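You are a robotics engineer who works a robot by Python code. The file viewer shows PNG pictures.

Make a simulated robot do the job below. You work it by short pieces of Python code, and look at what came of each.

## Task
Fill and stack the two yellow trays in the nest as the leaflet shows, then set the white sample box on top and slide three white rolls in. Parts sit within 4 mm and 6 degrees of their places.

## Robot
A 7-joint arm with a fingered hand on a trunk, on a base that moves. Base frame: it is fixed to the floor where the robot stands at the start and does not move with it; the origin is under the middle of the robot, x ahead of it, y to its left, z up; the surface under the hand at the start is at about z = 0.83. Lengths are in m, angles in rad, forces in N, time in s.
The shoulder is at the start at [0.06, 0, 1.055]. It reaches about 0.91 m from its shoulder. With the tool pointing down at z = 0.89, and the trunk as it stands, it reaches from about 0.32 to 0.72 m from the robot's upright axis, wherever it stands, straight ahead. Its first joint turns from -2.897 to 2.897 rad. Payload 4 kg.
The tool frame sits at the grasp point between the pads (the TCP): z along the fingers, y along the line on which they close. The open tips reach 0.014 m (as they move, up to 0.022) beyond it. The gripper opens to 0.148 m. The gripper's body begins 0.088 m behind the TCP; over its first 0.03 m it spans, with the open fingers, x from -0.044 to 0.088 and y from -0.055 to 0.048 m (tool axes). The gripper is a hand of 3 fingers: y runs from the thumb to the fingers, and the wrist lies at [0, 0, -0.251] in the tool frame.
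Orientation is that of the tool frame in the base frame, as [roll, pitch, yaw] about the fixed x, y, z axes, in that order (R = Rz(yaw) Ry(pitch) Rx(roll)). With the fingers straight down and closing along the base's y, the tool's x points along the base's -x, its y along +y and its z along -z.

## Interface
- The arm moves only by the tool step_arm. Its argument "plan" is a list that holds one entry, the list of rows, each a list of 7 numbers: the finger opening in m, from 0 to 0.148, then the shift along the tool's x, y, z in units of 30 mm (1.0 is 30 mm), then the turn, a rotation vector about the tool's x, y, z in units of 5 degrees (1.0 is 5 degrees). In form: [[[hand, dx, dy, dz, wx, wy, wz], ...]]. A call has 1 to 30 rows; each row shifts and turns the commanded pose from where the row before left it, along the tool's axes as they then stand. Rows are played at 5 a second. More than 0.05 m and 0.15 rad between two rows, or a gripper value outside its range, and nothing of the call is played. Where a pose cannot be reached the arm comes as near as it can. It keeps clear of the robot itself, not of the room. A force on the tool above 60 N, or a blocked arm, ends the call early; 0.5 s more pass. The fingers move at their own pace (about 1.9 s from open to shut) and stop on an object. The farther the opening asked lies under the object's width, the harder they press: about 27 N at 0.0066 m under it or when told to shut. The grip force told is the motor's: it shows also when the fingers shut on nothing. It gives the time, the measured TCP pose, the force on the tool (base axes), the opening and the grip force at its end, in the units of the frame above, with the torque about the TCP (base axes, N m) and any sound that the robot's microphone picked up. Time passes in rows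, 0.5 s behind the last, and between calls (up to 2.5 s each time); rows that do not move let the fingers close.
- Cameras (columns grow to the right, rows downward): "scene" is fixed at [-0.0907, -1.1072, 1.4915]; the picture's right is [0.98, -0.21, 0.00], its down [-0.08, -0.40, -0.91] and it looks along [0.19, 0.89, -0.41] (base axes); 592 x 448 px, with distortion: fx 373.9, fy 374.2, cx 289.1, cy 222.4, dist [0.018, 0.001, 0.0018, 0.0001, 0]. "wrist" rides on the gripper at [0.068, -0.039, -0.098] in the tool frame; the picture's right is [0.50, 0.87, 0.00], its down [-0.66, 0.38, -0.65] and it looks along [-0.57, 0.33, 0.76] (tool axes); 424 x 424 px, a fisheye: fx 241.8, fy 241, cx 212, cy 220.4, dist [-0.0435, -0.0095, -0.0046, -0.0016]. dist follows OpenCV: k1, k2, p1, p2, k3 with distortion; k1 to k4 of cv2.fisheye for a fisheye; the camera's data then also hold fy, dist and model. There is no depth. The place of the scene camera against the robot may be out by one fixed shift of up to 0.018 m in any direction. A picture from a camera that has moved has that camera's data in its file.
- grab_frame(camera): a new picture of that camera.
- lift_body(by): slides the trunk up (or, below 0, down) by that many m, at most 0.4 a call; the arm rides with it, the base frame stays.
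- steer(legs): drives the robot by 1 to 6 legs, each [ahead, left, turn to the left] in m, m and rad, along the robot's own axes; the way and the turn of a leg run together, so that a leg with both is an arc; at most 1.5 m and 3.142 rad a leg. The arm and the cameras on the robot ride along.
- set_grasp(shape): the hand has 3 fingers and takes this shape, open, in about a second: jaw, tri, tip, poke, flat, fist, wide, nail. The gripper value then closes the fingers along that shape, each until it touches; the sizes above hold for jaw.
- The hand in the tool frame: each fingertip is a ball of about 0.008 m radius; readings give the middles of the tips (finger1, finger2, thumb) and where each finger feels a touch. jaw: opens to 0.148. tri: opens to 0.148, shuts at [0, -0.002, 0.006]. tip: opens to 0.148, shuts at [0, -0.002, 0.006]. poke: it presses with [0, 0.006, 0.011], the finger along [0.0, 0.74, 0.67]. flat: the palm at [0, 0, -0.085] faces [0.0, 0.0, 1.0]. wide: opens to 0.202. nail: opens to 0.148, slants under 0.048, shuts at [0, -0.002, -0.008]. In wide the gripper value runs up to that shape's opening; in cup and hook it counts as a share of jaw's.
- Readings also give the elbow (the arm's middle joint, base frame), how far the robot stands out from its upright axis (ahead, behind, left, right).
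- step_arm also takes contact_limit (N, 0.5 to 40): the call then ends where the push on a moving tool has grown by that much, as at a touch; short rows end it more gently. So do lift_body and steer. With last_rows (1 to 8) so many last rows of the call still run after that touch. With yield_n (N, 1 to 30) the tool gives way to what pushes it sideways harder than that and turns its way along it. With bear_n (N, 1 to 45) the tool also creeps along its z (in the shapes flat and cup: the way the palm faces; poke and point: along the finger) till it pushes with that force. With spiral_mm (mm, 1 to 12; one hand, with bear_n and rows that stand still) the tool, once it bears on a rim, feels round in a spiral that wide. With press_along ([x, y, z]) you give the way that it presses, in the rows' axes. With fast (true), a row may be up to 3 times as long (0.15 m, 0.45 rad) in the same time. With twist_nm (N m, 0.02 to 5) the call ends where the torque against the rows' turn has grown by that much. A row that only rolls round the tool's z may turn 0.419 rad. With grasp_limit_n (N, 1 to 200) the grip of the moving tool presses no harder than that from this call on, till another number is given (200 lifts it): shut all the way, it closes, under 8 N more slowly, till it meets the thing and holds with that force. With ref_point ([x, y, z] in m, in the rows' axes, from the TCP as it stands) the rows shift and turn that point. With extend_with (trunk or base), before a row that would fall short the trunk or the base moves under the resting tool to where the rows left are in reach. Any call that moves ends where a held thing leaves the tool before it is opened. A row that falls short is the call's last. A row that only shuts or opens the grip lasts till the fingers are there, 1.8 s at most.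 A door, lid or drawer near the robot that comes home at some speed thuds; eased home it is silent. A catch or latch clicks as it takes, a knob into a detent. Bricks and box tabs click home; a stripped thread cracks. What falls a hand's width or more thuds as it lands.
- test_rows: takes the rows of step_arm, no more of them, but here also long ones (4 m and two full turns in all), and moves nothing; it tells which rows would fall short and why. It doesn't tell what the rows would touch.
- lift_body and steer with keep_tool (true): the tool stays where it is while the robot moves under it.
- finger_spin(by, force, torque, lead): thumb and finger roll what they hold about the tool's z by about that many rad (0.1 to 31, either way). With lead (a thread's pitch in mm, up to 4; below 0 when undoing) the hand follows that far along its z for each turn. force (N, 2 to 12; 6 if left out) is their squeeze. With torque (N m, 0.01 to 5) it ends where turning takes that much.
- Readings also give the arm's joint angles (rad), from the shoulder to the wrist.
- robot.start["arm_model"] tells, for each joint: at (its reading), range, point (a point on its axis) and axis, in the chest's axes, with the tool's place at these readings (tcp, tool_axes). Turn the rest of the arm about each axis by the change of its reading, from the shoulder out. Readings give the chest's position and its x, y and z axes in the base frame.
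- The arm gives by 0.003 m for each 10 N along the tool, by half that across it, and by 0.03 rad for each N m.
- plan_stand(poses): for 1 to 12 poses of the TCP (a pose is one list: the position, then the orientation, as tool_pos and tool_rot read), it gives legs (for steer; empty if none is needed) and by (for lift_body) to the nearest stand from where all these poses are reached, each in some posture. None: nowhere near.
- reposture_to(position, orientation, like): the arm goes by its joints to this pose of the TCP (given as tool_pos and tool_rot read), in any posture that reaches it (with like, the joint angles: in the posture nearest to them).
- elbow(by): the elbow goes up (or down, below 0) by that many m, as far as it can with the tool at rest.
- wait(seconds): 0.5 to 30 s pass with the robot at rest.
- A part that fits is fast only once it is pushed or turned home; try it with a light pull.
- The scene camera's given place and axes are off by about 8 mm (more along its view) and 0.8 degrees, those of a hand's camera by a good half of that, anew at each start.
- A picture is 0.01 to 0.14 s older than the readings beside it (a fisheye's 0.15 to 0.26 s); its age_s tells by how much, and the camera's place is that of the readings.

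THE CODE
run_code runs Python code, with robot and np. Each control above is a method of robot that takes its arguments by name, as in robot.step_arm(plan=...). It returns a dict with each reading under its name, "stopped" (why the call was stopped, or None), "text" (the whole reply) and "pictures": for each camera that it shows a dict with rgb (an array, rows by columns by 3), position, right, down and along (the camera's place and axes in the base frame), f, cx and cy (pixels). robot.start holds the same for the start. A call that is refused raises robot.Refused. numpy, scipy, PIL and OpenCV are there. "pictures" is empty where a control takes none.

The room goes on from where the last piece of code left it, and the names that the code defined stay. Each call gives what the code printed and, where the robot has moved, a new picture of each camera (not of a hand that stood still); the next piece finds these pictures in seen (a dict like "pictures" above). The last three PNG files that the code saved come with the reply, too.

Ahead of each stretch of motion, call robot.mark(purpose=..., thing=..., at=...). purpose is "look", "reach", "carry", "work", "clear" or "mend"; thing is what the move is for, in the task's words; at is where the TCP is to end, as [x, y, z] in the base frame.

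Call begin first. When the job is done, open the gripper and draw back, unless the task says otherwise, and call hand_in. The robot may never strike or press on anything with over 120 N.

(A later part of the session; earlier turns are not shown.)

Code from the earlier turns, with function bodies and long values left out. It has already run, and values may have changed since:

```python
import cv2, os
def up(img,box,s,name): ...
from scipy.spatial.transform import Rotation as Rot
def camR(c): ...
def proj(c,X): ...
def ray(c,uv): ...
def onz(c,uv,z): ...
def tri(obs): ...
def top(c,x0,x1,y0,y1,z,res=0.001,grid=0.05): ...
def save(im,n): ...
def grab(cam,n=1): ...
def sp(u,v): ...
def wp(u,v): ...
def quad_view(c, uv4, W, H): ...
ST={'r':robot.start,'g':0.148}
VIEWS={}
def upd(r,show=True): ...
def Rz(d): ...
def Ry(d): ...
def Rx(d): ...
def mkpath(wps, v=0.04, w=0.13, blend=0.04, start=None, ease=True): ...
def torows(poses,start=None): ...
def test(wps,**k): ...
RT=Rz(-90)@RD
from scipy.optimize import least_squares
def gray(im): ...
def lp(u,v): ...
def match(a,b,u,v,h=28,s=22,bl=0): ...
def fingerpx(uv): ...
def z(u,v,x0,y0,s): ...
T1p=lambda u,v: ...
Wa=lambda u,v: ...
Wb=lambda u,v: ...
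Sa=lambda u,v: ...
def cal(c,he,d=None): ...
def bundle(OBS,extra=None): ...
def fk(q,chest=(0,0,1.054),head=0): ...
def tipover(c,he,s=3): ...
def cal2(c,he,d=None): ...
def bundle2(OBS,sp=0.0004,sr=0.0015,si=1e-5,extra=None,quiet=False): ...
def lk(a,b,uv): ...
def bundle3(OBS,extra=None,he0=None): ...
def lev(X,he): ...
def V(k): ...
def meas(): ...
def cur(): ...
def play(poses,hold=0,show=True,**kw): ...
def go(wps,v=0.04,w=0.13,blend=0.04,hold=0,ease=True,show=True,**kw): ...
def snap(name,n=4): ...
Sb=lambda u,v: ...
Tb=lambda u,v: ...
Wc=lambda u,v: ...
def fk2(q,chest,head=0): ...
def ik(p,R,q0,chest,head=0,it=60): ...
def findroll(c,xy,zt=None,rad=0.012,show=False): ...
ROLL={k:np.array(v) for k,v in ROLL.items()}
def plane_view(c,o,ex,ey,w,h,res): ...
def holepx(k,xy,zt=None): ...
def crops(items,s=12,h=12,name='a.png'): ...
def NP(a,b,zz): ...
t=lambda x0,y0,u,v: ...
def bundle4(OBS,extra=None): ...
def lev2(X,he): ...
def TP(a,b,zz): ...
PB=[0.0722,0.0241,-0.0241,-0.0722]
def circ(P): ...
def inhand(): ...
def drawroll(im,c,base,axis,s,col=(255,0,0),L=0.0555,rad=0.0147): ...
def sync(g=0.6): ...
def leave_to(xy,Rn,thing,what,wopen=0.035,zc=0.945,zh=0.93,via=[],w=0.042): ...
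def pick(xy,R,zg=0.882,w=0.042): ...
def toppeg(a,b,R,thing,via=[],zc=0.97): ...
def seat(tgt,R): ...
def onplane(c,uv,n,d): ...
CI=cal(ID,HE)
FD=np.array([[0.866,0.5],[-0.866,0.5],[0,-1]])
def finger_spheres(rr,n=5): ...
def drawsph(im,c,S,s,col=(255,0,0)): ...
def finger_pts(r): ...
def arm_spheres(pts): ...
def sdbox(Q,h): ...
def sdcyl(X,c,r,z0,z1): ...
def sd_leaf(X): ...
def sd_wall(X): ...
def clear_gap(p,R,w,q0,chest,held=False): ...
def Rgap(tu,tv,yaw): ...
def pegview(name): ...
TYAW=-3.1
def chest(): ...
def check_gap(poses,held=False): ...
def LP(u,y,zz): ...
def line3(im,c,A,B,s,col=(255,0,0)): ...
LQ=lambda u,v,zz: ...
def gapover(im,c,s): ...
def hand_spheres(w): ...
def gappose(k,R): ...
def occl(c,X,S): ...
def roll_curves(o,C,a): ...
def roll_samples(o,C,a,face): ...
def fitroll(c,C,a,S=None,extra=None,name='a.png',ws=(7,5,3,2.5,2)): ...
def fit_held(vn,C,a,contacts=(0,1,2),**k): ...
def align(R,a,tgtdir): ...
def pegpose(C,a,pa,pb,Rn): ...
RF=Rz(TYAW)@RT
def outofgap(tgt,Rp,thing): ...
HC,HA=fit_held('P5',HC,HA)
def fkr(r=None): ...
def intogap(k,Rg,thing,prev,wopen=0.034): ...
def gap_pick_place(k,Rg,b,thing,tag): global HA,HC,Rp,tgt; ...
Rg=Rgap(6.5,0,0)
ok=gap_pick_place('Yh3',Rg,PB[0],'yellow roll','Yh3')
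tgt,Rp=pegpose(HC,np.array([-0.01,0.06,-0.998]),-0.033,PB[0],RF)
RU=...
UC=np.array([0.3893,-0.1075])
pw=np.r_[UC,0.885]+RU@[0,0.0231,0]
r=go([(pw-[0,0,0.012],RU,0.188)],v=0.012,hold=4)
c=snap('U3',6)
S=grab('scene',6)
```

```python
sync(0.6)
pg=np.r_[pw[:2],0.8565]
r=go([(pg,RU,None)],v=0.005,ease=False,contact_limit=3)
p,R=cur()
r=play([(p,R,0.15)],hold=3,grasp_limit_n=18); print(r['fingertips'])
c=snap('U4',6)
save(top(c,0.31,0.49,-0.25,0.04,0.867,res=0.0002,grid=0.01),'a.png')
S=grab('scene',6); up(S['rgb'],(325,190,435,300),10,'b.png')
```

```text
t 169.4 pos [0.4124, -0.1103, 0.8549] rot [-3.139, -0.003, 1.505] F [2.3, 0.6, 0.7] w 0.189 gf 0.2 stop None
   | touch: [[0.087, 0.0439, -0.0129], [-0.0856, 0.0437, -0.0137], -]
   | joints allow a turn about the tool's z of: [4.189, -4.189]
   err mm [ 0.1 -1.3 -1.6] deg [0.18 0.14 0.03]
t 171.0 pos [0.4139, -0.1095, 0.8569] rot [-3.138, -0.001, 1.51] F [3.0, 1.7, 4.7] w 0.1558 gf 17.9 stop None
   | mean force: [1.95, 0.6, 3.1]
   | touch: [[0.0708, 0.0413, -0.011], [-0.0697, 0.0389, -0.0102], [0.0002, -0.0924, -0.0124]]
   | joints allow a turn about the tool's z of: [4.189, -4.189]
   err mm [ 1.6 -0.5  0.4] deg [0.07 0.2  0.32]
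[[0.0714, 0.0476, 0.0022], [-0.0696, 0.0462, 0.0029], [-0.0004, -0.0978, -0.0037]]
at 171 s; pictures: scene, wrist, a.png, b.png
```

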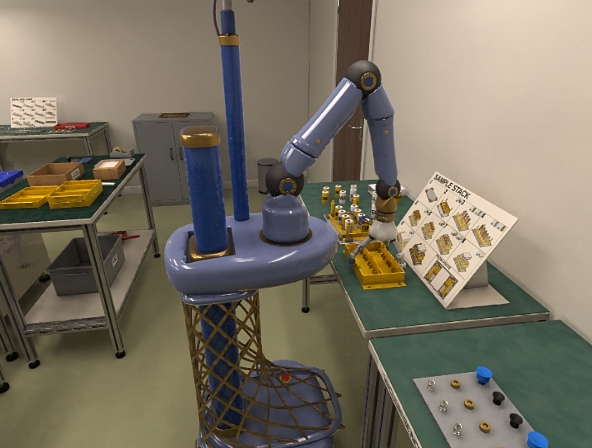

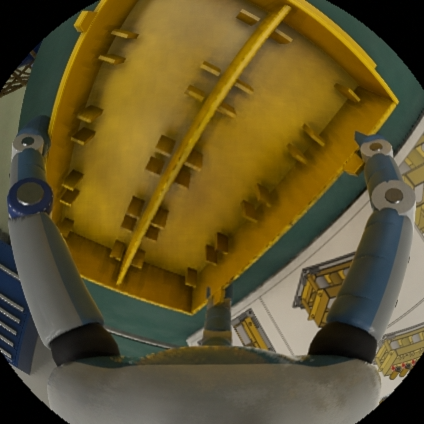

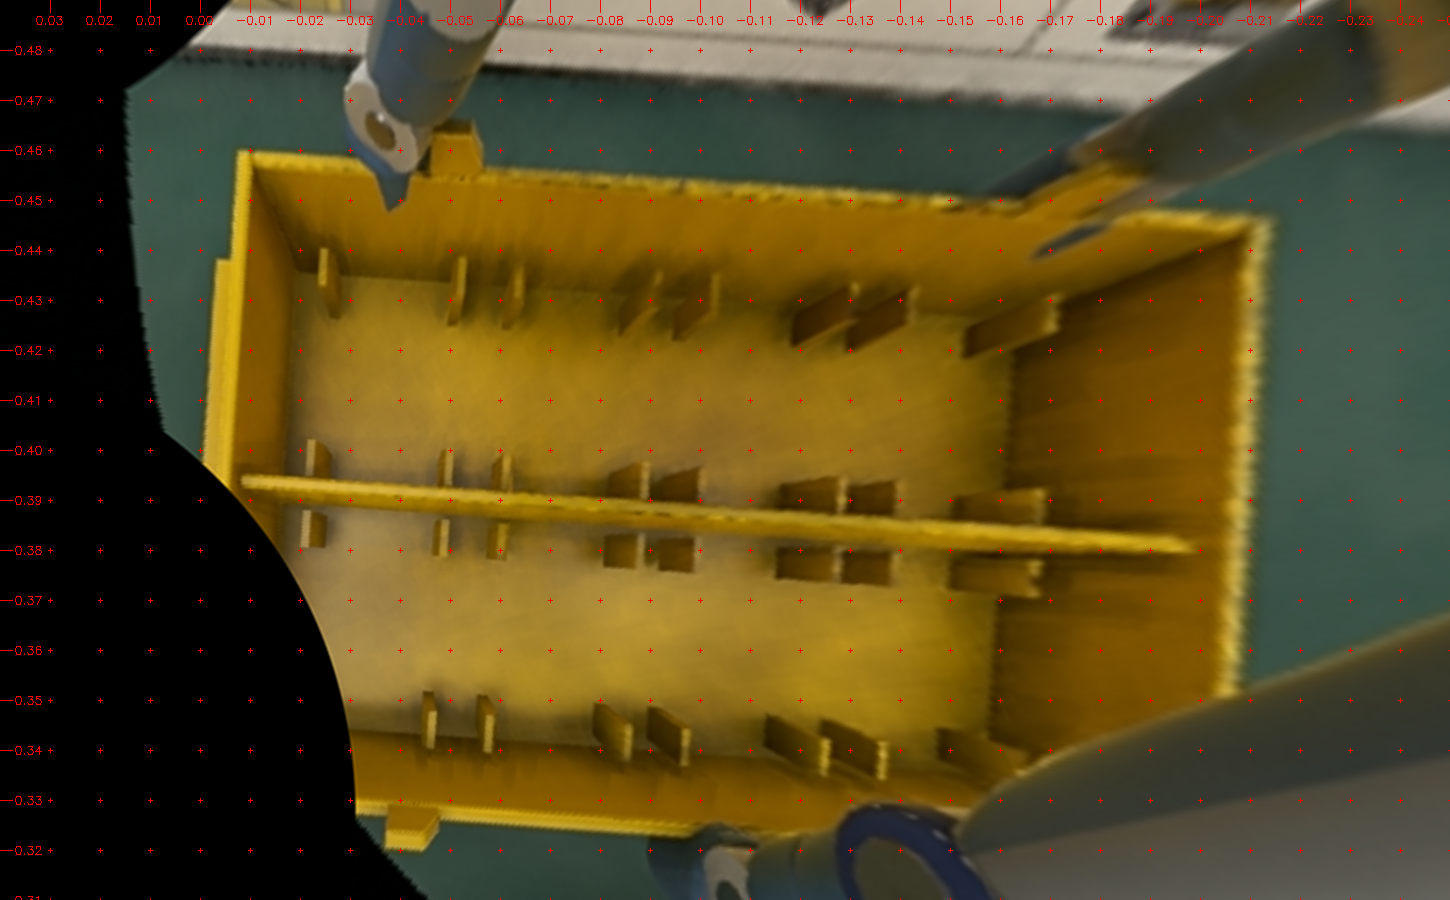

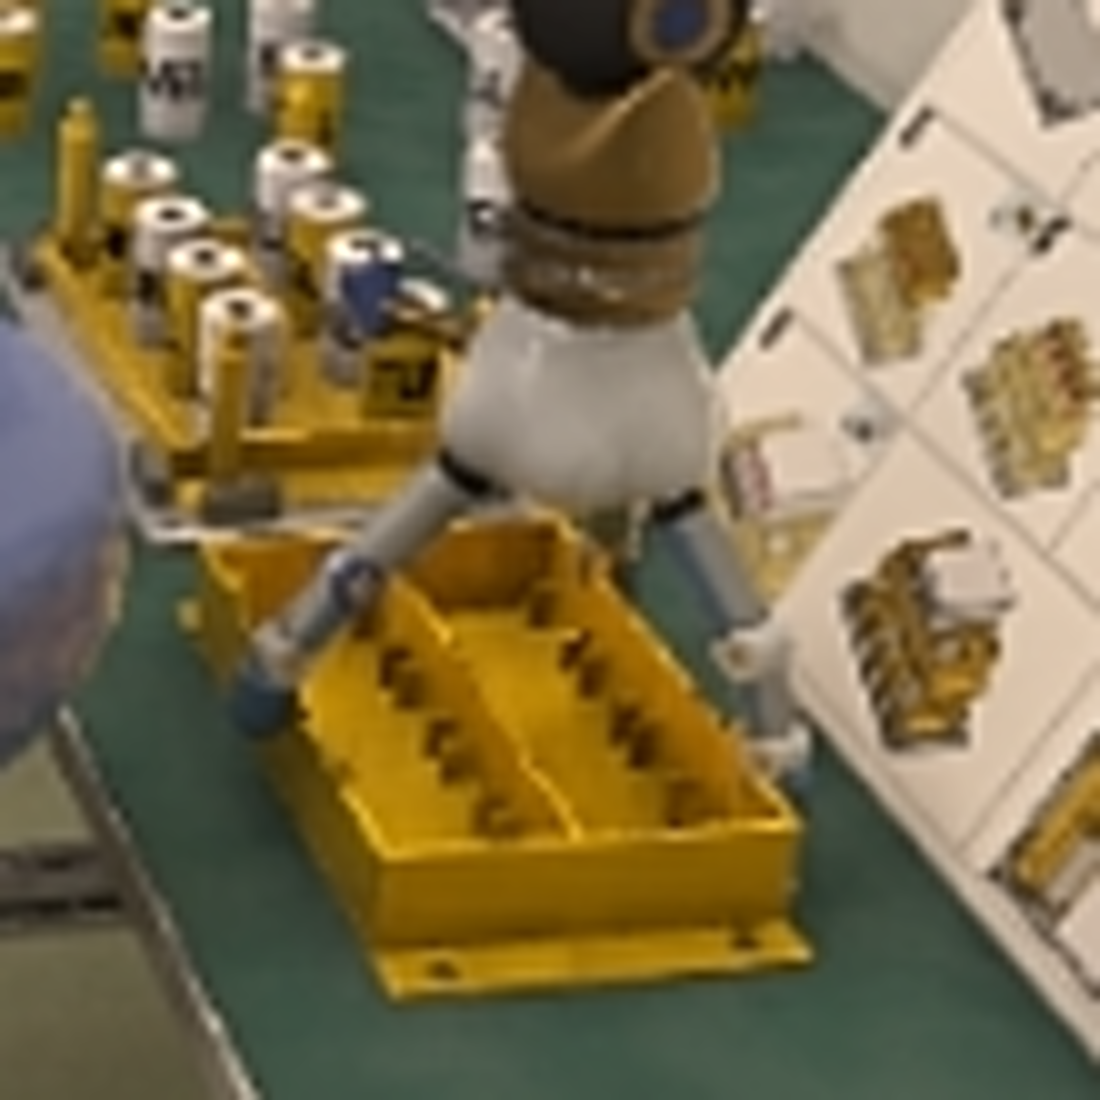

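```python
robot.mark(purpose='carry',thing='upper yellow tray',at=[0.45,0.196,0.925])
sync(0.5); p,R=cur()
r=go([(p+[0,0,0.02],R,None)],v=0.006,hold=4); print(r['fingertips'],r['ft_torque'])
c=snap('U5',6)
a=VIEWS['U4']['rgb']; b=c['rgb']
save(cv2.resize(np.dstack([gray(a),gray(b),gray(b)]).astype(np.uint8),None,fx=3,fy=3,interpolation=cv2.INTER_CUBIC),'a.png')
S=grab('scene',6); up(S['rgb'],(325,190,435,300),10,'b.png')
```

```text
t 173.3 pos [0.4121, -0.11, 0.8762] rot [-3.14, -0.003, 1.506] F [-0.5, -0.4, -2.2] w 0.1535 gf 14.9 stop None
   | mean force: [-0.02, 0.14, -2.33]
   | touch: [[0.0708, 0.039, -0.01], [-0.0704, 0.0368, -0.0084], [-0.0001, -0.0938, -0.0111]]
   | joints allow a turn about the tool's z of: [4.014, -4.189]
   err mm [-1.  -0.7 -0.5] deg [ 0.14 -0.02 -0.07]
[[0.071, 0.0445, 0.002], [-0.0714, 0.0432, 0.0028], [-0.0005, -0.1007, -0.0051]] [0.01, -0.09, 0.02]
at 173 s; pictures: scene, wrist, a.png, b.png
```

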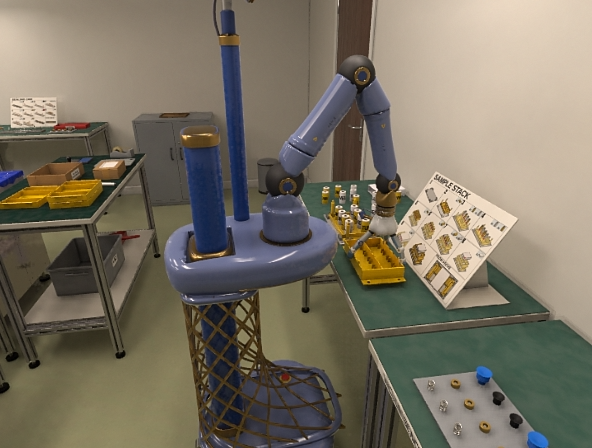

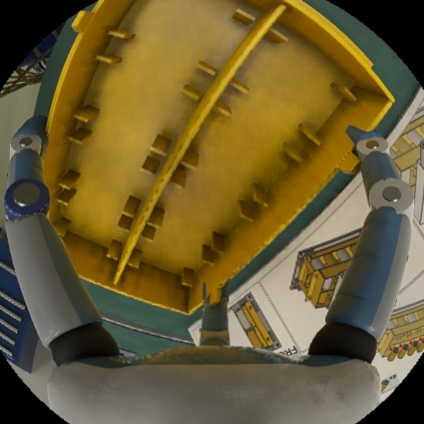

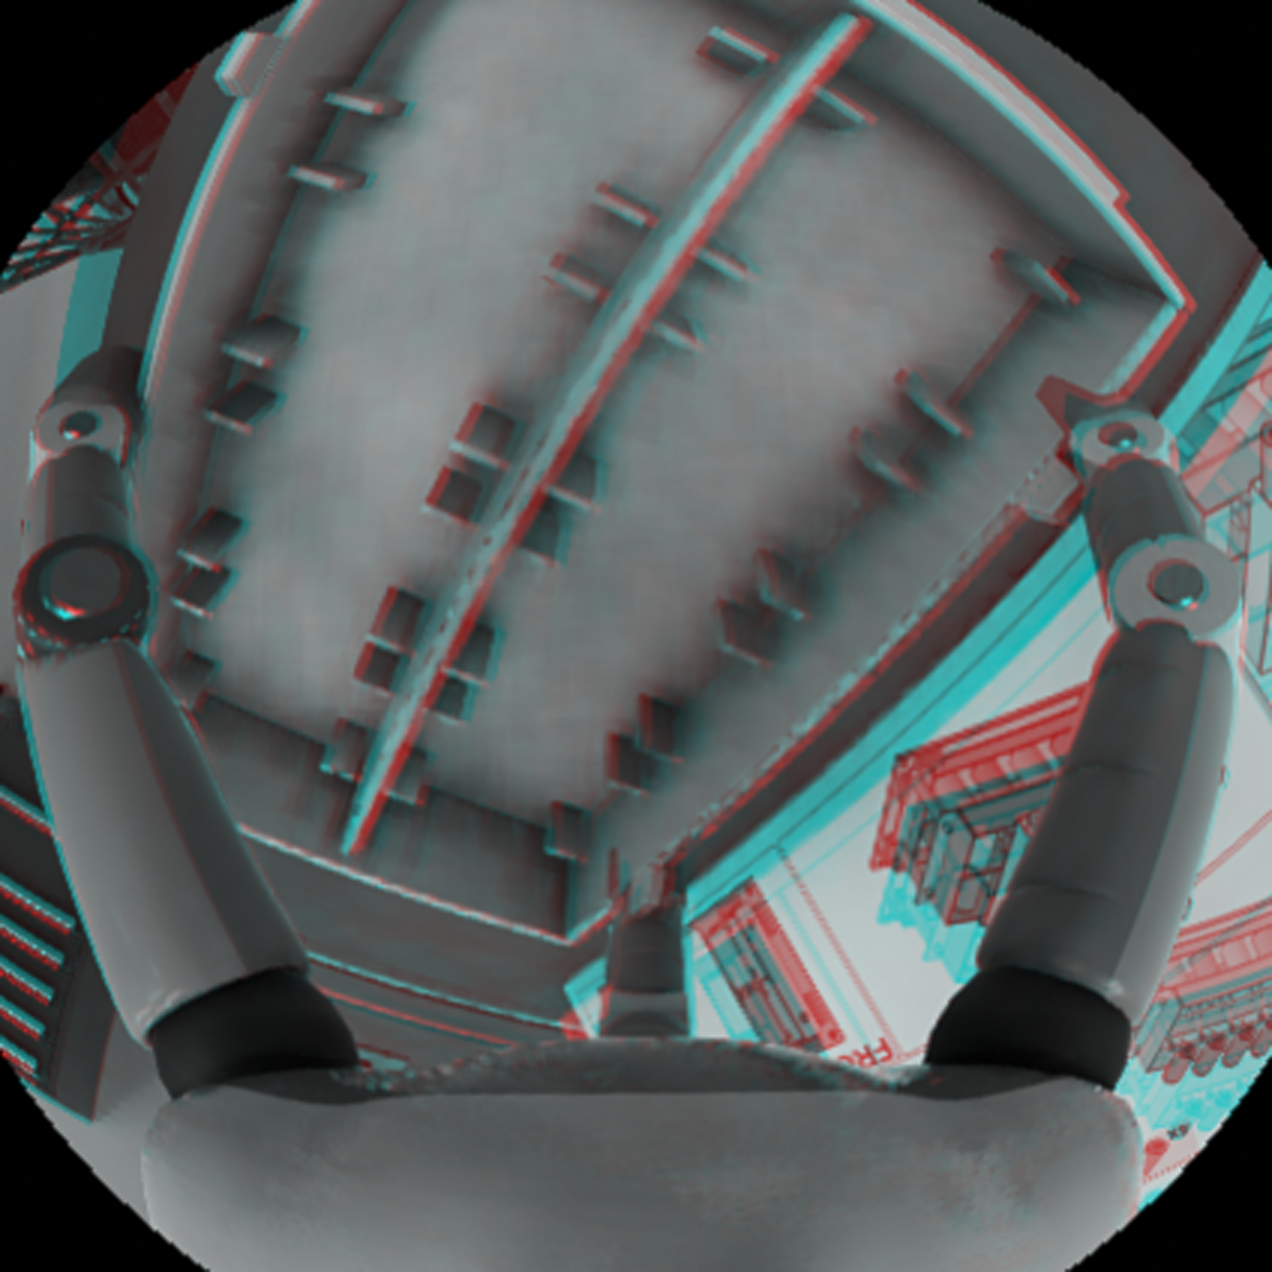

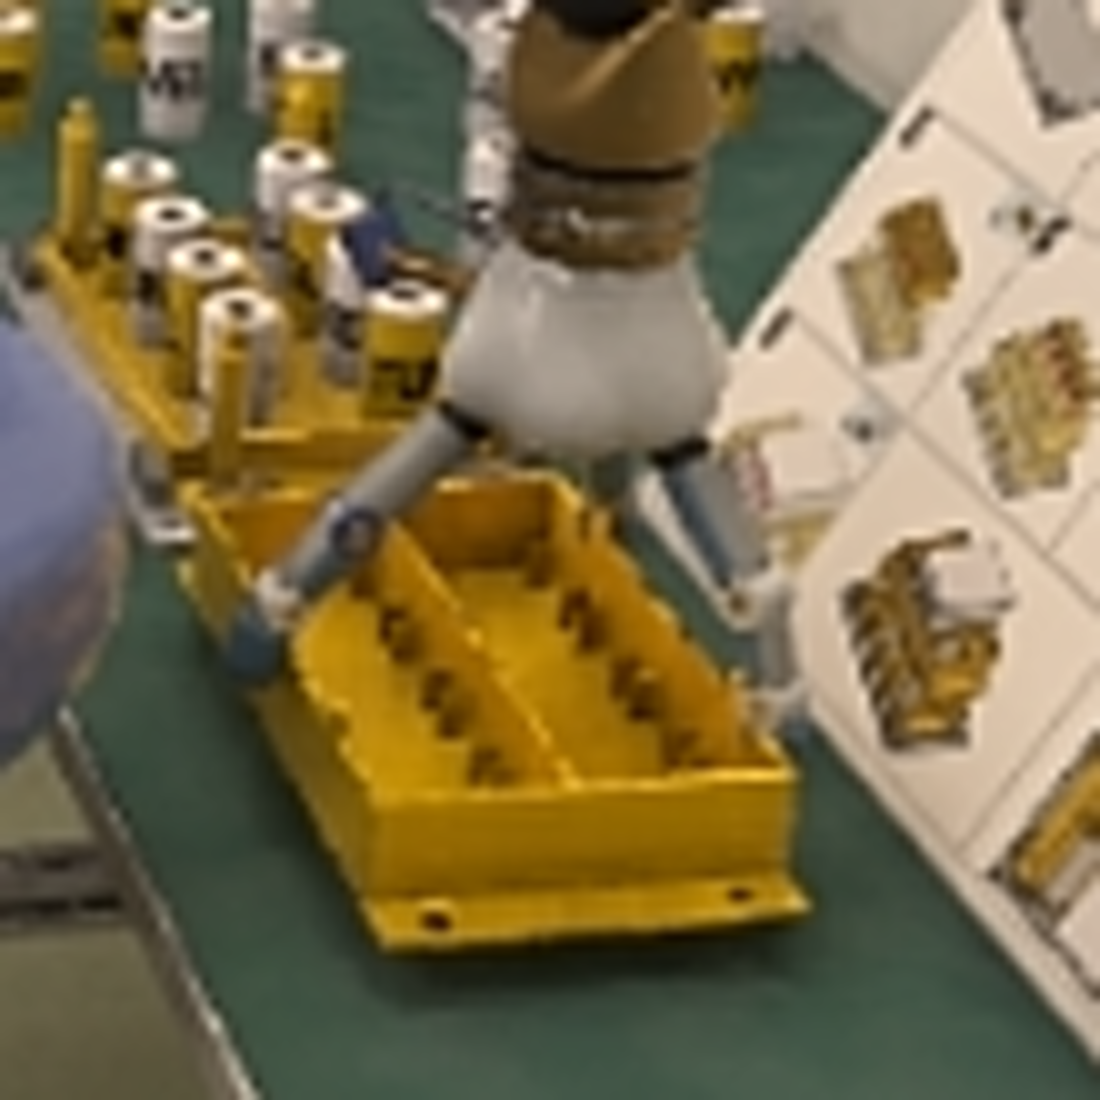

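```python
def fitedges(cams,segs_fn,x0,sig,ws=(6,4,2.5,2),Ss=None,name='a.png',thr=0.12,scale=3):
    # segs_fn(x,ci)-> list of (A,B) world segments
    x=np.array(x0,float); x0=x.copy(); sig=np.array(sig,float)
    imgs=[cv2.GaussianBlur(c['rgb'].astype(np.float32),None,0.5) for c in cams]
    ns=[[max(3,int(np.linalg.norm(B-A)/0.004)) for A,B in segs_fn(x,i)] for i in range(len(cams))]
    def samp(x,i):
        sg=segs_fn(x,i); return np.vstack([np.linspace(A,B,n+2)[1:-1] for (A,B),n in zip(sg,ns[i])]),np.vstack([np.tile((B-A)/np.linalg.norm(B-A),(n,1)) for (A,B),n in zip(sg,ns[i])])
    for W in ws:
        D=[]
        for i,c in enumerate(cams):
            P,T=samp(x,i); uv=proj(c,P); tn=proj(c,P+1e-4*T)-uv; tn/=np.linalg.norm(tn,axis=1)[:,None]+1e-12; n=np.c_[-tn[:,1],tn[:,0]]
            H_,W_=c['rgb'].shape[:2]
            ok=(uv.min(1)>3)&(uv[:,0]<W_-4)&(uv[:,1]<H_-4)
            if c['model']=='fisheye':
                ok&=(np.hypot(uv[:,0]-212,uv[:,1]-220)<240)&(uv[:,1]<343)
                if Ss is not None and Ss[i] is not None: ok&=~occl(c,P,Ss[i])
            s=np.arange(-W-1,W+1.01,0.25); M=np.clip(uv[:,None]+s[None,:,None]*n[:,None],-5,1000).astype(np.float32)
            pr=np.log(np.clip(cv2.remap(imgs[i],M[...,0],M[...,1],cv2.INTER_CUBIC),0,255)+60)
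            g=np.linalg.norm(pr[:,8:]-pr[:,:-8],axis=2); ss=s[4:-4]
            k=(g*np.exp(-0.5*(ss/W)**2)).argmax(1); gm=g[np.arange(len(k)),k]
            ok&=(gm>thr)&(k>0)&(k<len(ss)-1); D.append((uv+ss[k][:,None]*n,n,ok,np.minimum(gm/0.4,1)))
        def f(x):
            r=[(x-x0)/sig]
            for i,c in enumerate(cams):
                E,n,ok,wt=D[i]; e=(((proj(c,samp(x,i)[0])-E)*n).sum(1)*wt)[ok]/0.6; r.append(e/(1+(e/1.5)**2)**.35)
            return np.concatenate(r)
        s_=least_squares(f,x,x_scale=sig); x=s_.x
    sd=np.sqrt(np.diag(np.linalg.inv(s_.jac.T@s_.jac))); ims=[]
    for i,c in enumerate(cams):
        E,n,ok,wt=D[i]; uv=proj(c,samp(x,i)[0]); e=((uv-E)*n).sum(1)[ok]; print('  cam',i,'n',ok.sum(),'inl',(np.abs(e)<0.8).sum(),'med',np.median(np.abs(e)).round(2))
        im=cv2.resize(c['rgb'],None,fx=scale,fy=scale,interpolation=cv2.INTER_CUBIC)
        for u,k_ in zip(uv,ok):
            if np.abs(u).max()<1000: cv2.circle(im,tuple(np.int32((u+.5)*scale)),1,(255,0,0) if k_ else (0,0,255),-1)
        ims.append(im)
    if name: save(ims[-1],name)
    return x,sd
def fsph(vn,world=True,pad=0.002):
    v=VIEWS[vn]; rr=np.hypot(*v['tips'][:,:2].T); S=finger_spheres(np.minimum(rr,0.082),10)
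    if rr.max()>0.083:
        S=np.vstack([np.c_[np.linspace([*(d*0.036),-0.088],tp,20),np.full(20,0.012)] for d,tp in zip(FD,v['tips'])])
    S[:,3]+=pad
    return np.c_[v['tp']+S[:,:3]@v['tR'].T,S[:,3]] if world else S
def Rxyz(rx,ry,rz): return Rz(np.degrees(rz))@Rot.from_rotvec([rx,ry,0]).as_matrix()
def rimsegs(C,R,hw,hl):
    q=lambda a,b:C+R@np.array([a,b,0])
    return [(q(s*hw,b0),q(s*hw,b1)) for s in(1,-1) for b0,b1 in[(-hl,-0.072),(-0.052,0.052),(0.072,hl)]]+[(q(-hw,s*hl),q(hw,s*hl)) for s in(1,-1)]
def f_(x,i): return rimsegs(np.r_[x[:3]]+(x[6+3*(i-1):9+3*(i-1)] if i else 0),Rxyz(0,0,x[3]),x[4],x[5])
x,sd=fitedges([V('U1'),V('U2'),V('U3')],f_,[0.3898,-0.1075,0.867,np.radians(-3.8),0.0648,0.1035]+[0]*6,[.003]*3+[.01,.002,.002]+[.001]*6,Ss=[fsph(k) for k in('U1','U2','U3')],name='b.png'); print(x,sd)
UHW,UHL=x[4:6]
def tray_inhand(vn,x0):
    c=dict(CI); c['rgb']=VIEWS[vn]['rgb']
    # frame F: tool turned so that F = world-like axes when the tool is at RT
    return fitedges([c],lambda x,i:[(RT.T@A,RT.T@B) for A,B in rimsegs(x[:3],Rxyz(*x[3:]),UHW,UHL)],x0,[.004]*3+[.02]*3,Ss=[fsph(vn,False)])
x5,sd=tray_inhand('U5',[-0.028,0,0.009,0,0,0]); print(x5,sd)
r=upd(robot.wait(seconds=1.0)); print(r['fingertips']); snap('U6',6)
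x6,sd=tray_inhand('U6',x5); print(x6,sd)
```

```text
cam 0 n 99 inl 99 med 0.0
  cam 1 n 89 inl 89 med 0.02
  cam 2 n 92 inl 90 med 0.23
[ 0.3905 -0.106   0.869  -0.0666  0.0651  0.1008 -0.0006 -0.001  -0.0004 -0.001  -0.0011 -0.0009] [0.0001 0.0003 0.0009 0.0009 0.0003 0.0004 0.0002 0.0005 0.0004 0.0002 0.0005 0.0005]
  cam 0 n 70 inl 70 med 0.21
[-0.0274 -0.0001  0.01    0.0051  0.0124 -0.0017] [0.0003 0.0002 0.0001 0.002  0.0069 0.0022]
t 174.3 pos [0.4121, -0.11, 0.8762] rot [-3.14, -0.003, 1.506] F [0.5, 0.8, -2.0] w 0.1535 gf 14.5 stop None
   | mean force: [-0.05, -0.04, -2.01]
   | touch: [[0.0713, 0.0388, -0.0099], [-0.071, 0.0377, -0.0093], [0.0007, -0.0934, -0.0103]]
[[0.071, 0.0445, 0.002], [-0.0714, 0.044, 0.0032], [-0.0005, -0.1007, -0.0051]]
  cam 0 n 69 inl 69 med 0.22
[-0.027  -0.0001  0.0101  0.0067  0.0144 -0.001 ] [0.0003 0.0002 0.0002 0.0021 0.0071 0.0022]
at 174 s; pictures: scene, wrist, b.png, a.png
```

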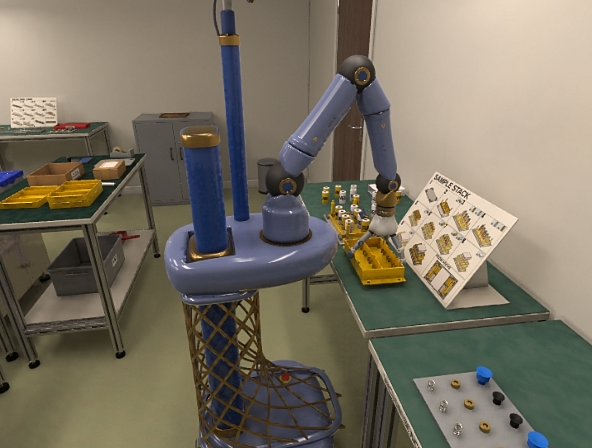

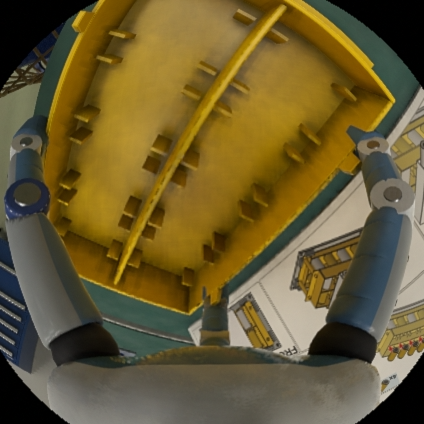

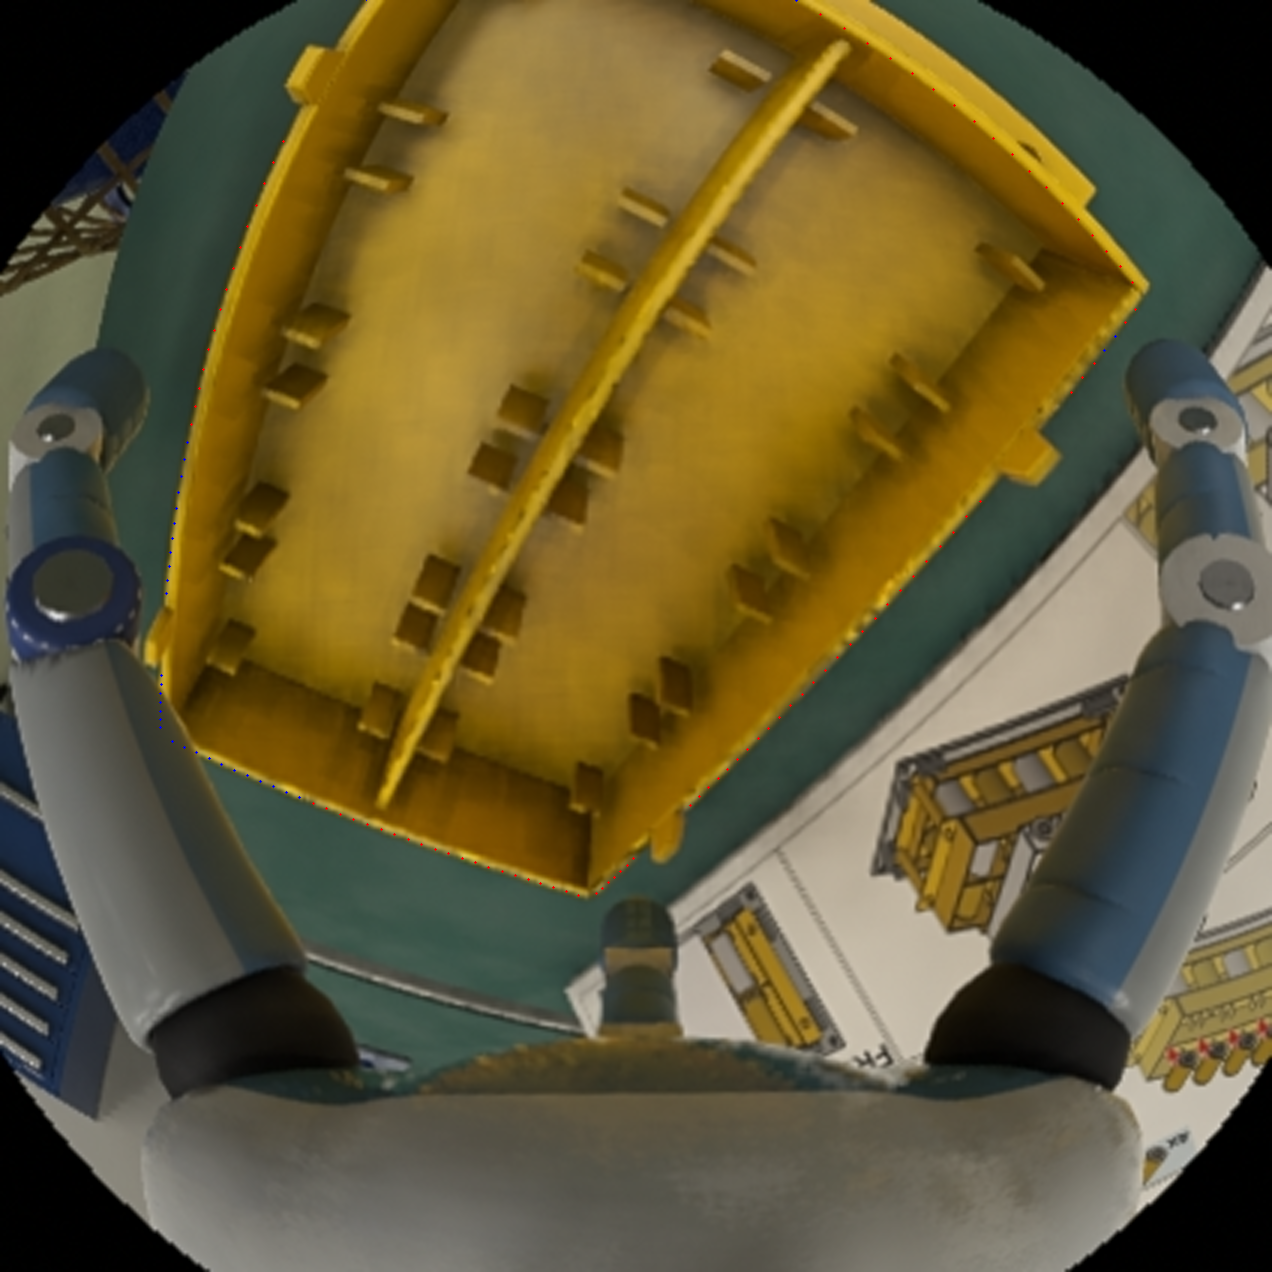

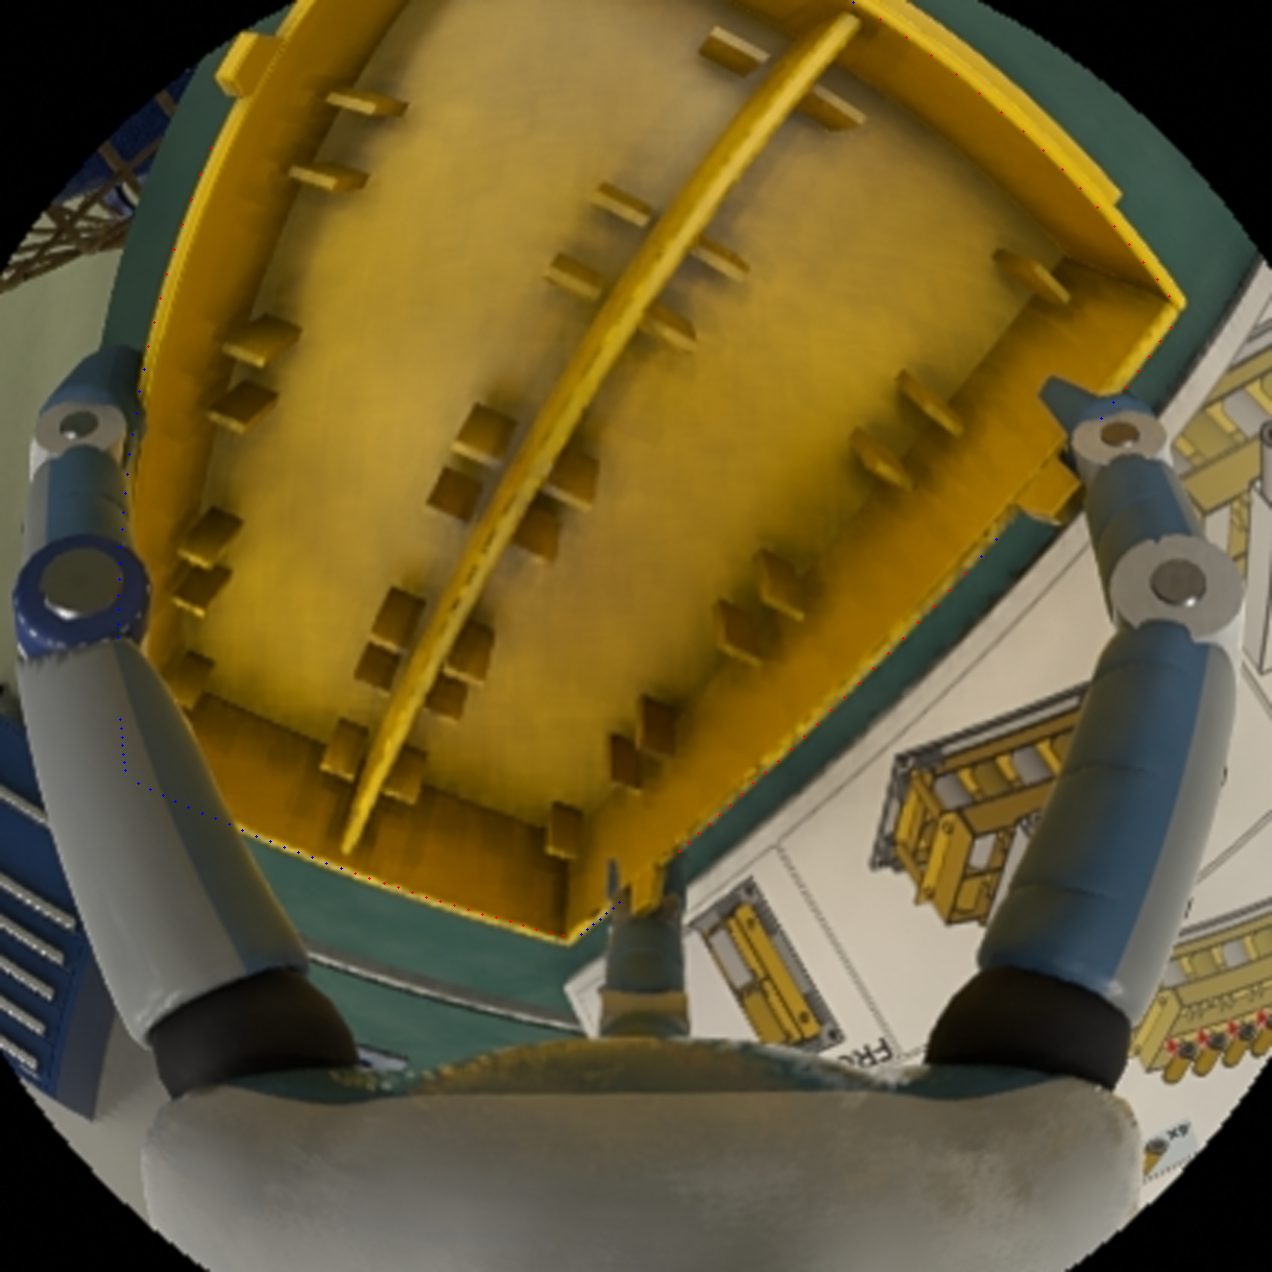

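```python
def traypose(xh):
    Rh=Rxyz(*xh[3:]); B=xh[:3]+[0,0.0011,0]+Rh@[0,0,-0.038]     # middle of the underside, in the RT frame
    Rw=Rz(TYAW)@Rh.T
    return TP(0,0,0.897)-Rw@B,Rw@RT
xh=(x5+x6)/2; xh[4]=0.008
tgt,Rp=traypose(xh); print(tgt)
robot.mark(purpose='carry',thing='upper yellow tray',at=tgt.tolist())
sync(0.5); p,R=cur()
r=go([([p[0]+0.005,p[1],0.96],R,None),([tgt[0],tgt[1],0.962],Rp,None),(tgt+[0,0,0.017],Rp,None)],v=0.022,blend=0.025,hold=4); print(r['fingertips'])
c=snap('U7',6); x7,sd=tray_inhand('U7',x6); print(x7,sd)
for k in ['Wa','Y7']: print(k,ROLL[k],findroll(c,ROLL[k]))
S=grab('scene',10); up(S['rgb'],(322,185,402,255),15,'b.png')
```

```text
[0.4522 0.1945 0.9252]
t 179.6 pos [0.4518, 0.1942, 0.9416] rot [3.13, 0.004, 1.521] F [-0.2, 0.3, -1.6] w 0.153 gf 14.5 stop None
   | mean force: [0.09, 0.07, -2.23]
   | touch: [[0.0713, 0.04, -0.0103], [-0.0714, 0.0385, -0.0094], [0.0004, -0.0927, -0.0103]]
   | joints allow a turn about the tool's z of: [3.142, -4.538]
   err mm [-0.4 -0.3 -0.6] deg [ 0.1  -0.21  0.17]
[[0.0719, 0.0454, 0.0019], [-0.0714, 0.044, 0.0032], [-0.0002, -0.0987, -0.005]]
  cam 0 n 71 inl 68 med 0.23
[-0.0266 -0.0001  0.0094  0.0044 -0.0019 -0.0014] [0.0003 0.0002 0.0002 0.002  0.0065 0.0022]
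Wa [0.5617 0.2812] (array([0.5604, 0.2727]), 34.2, 11.4, 37)
Y7 [0.5245 0.4062] (array([0.5213, 0.4076]), 0.2, 14.1, 23)
at 180 s; pictures: scene, wrist, a.png, b.png
```

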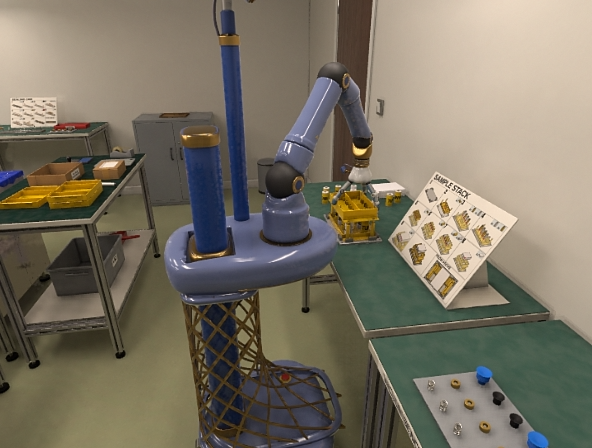

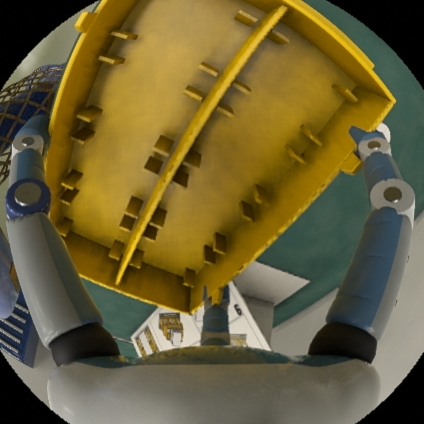

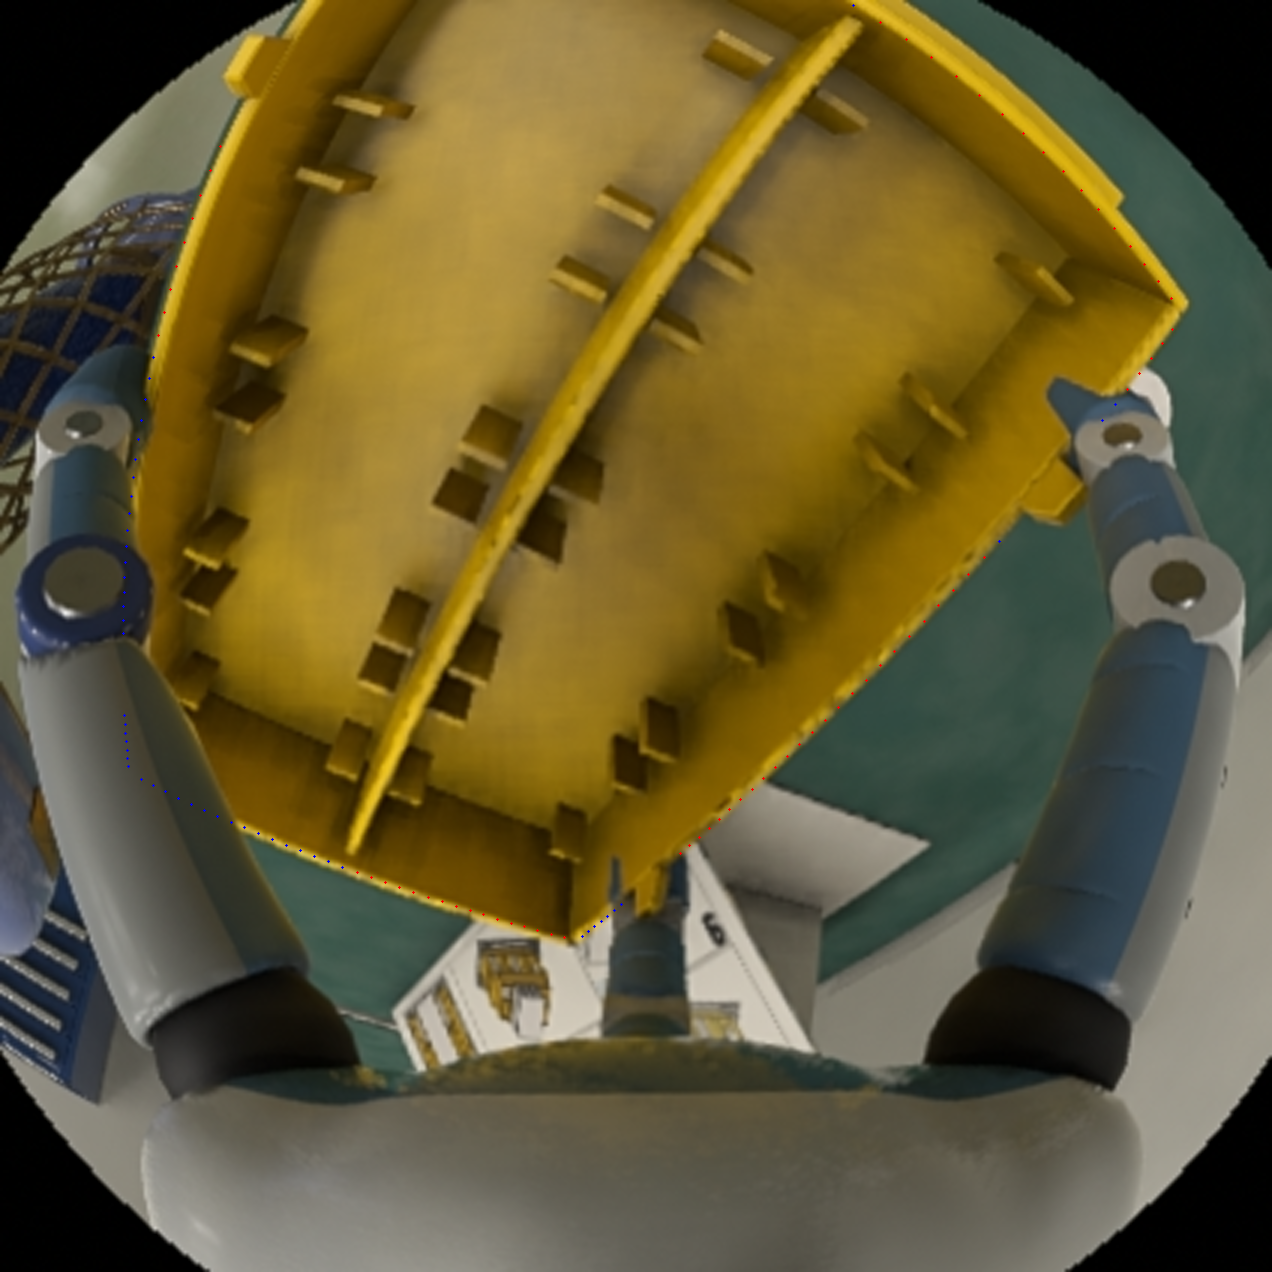

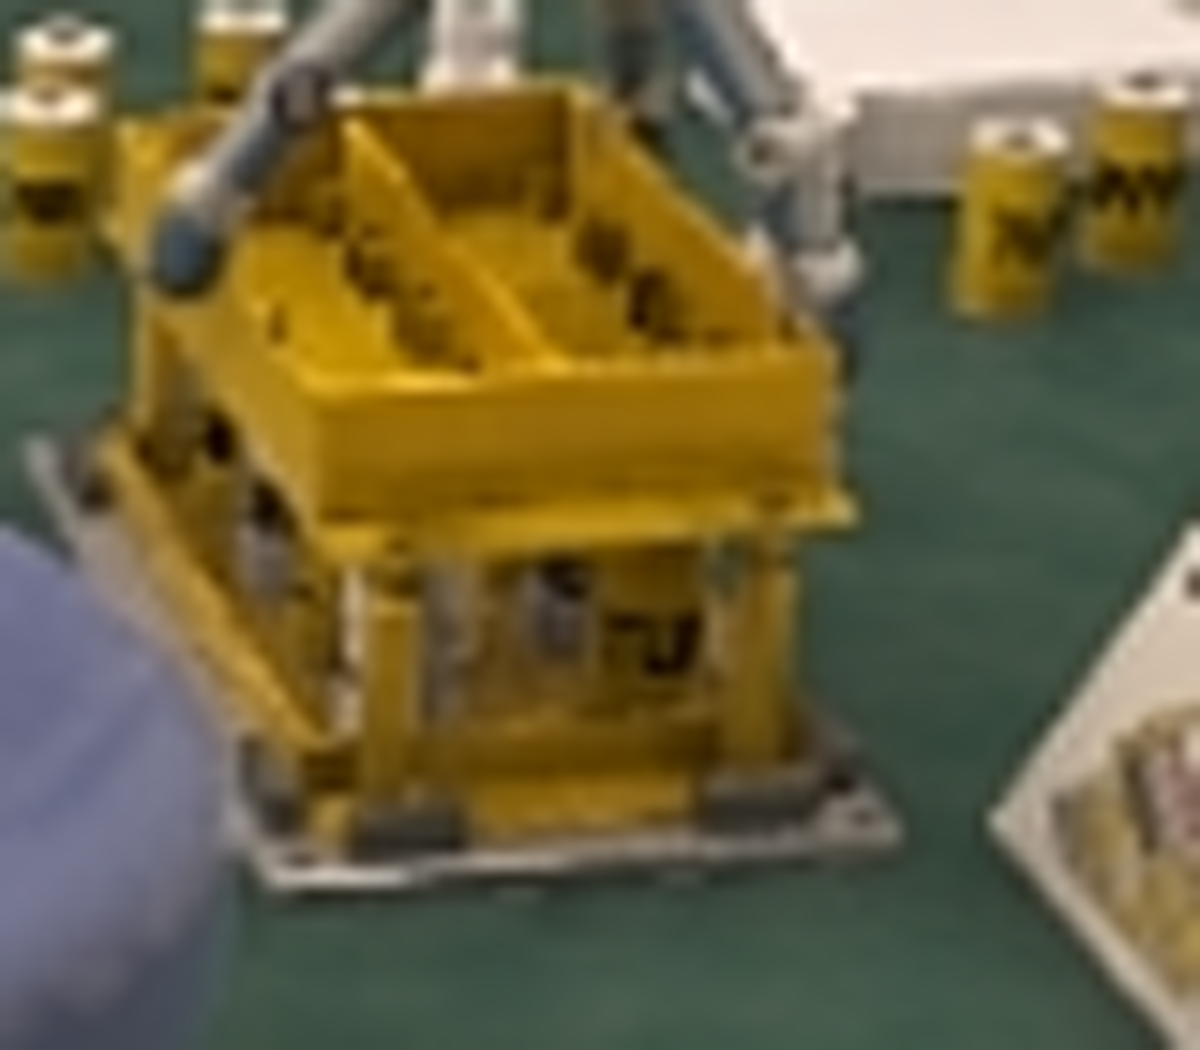

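```python
xh=x7.copy(); xh[4]=0.002
tgt,Rp=traypose(xh); print(tgt); sync(0.5)
r=go([(tgt+[0,0,0.014],Rp,None),(tgt-[0,0,0.005],Rp,None)],v=0.0025,blend=0,ease=False,contact_limit=5)
r=upd(robot.wait(seconds=0.5)); print(r['ft_torque'],meas()[0]-tgt)
c=snap('U8',6); x8,sd=tray_inhand('U8',x7); print(x8)
S=grab('scene',10); up(S['rgb'],(322,185,402,255),15,'b.png')
```

```text
[0.4516 0.1946 0.9257]
t 181.6 pos [0.4516, 0.1947, 0.9304] rot [-3.137, -0.004, 1.522] F [-0.1, 0.1, -0.5] w 0.1536 gf 13.6 stop stopped in row 7: the force on the tool changed by as much as was asked; the commanded pose now lies on the row's line, as far along as the tool got
   | touch: [[0.0725, 0.0403, -0.0099], [-0.0714, 0.0374, -0.0085], [-0.0005, -0.0931, -0.0099]]
   | joints allow a turn about the tool's z of: [3.142, -4.538]
   | stopped in row 7: the force on the tool changed by as much as was asked; the commanded pose now lies on the row's line, as far along as the tool got
   err mm [0.  0.1 9.7] deg [0.5  0.35 0.22]
t 182.1 pos [0.4517, 0.1948, 0.9301] rot [-3.135, 0.001, 1.516] F [-0.8, -0.4, -0.4] w 0.1535 gf 14.0 stop None
   | mean force: [0.22, 0.18, -0.38]
   | touch: [[0.072, 0.0405, -0.0108], [-0.0713, 0.0379, -0.0091], [0.0009, -0.0928, -0.0107]]
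[0.16, 0.05, 0.13] [0.0001 0.0002 0.0044]
  cam 0 n 70 inl 68 med 0.25
[-0.0269 -0.      0.0091  0.0114 -0.0064 -0.0005]
at 182 s; pictures: scene, wrist, a.png, b.png
```

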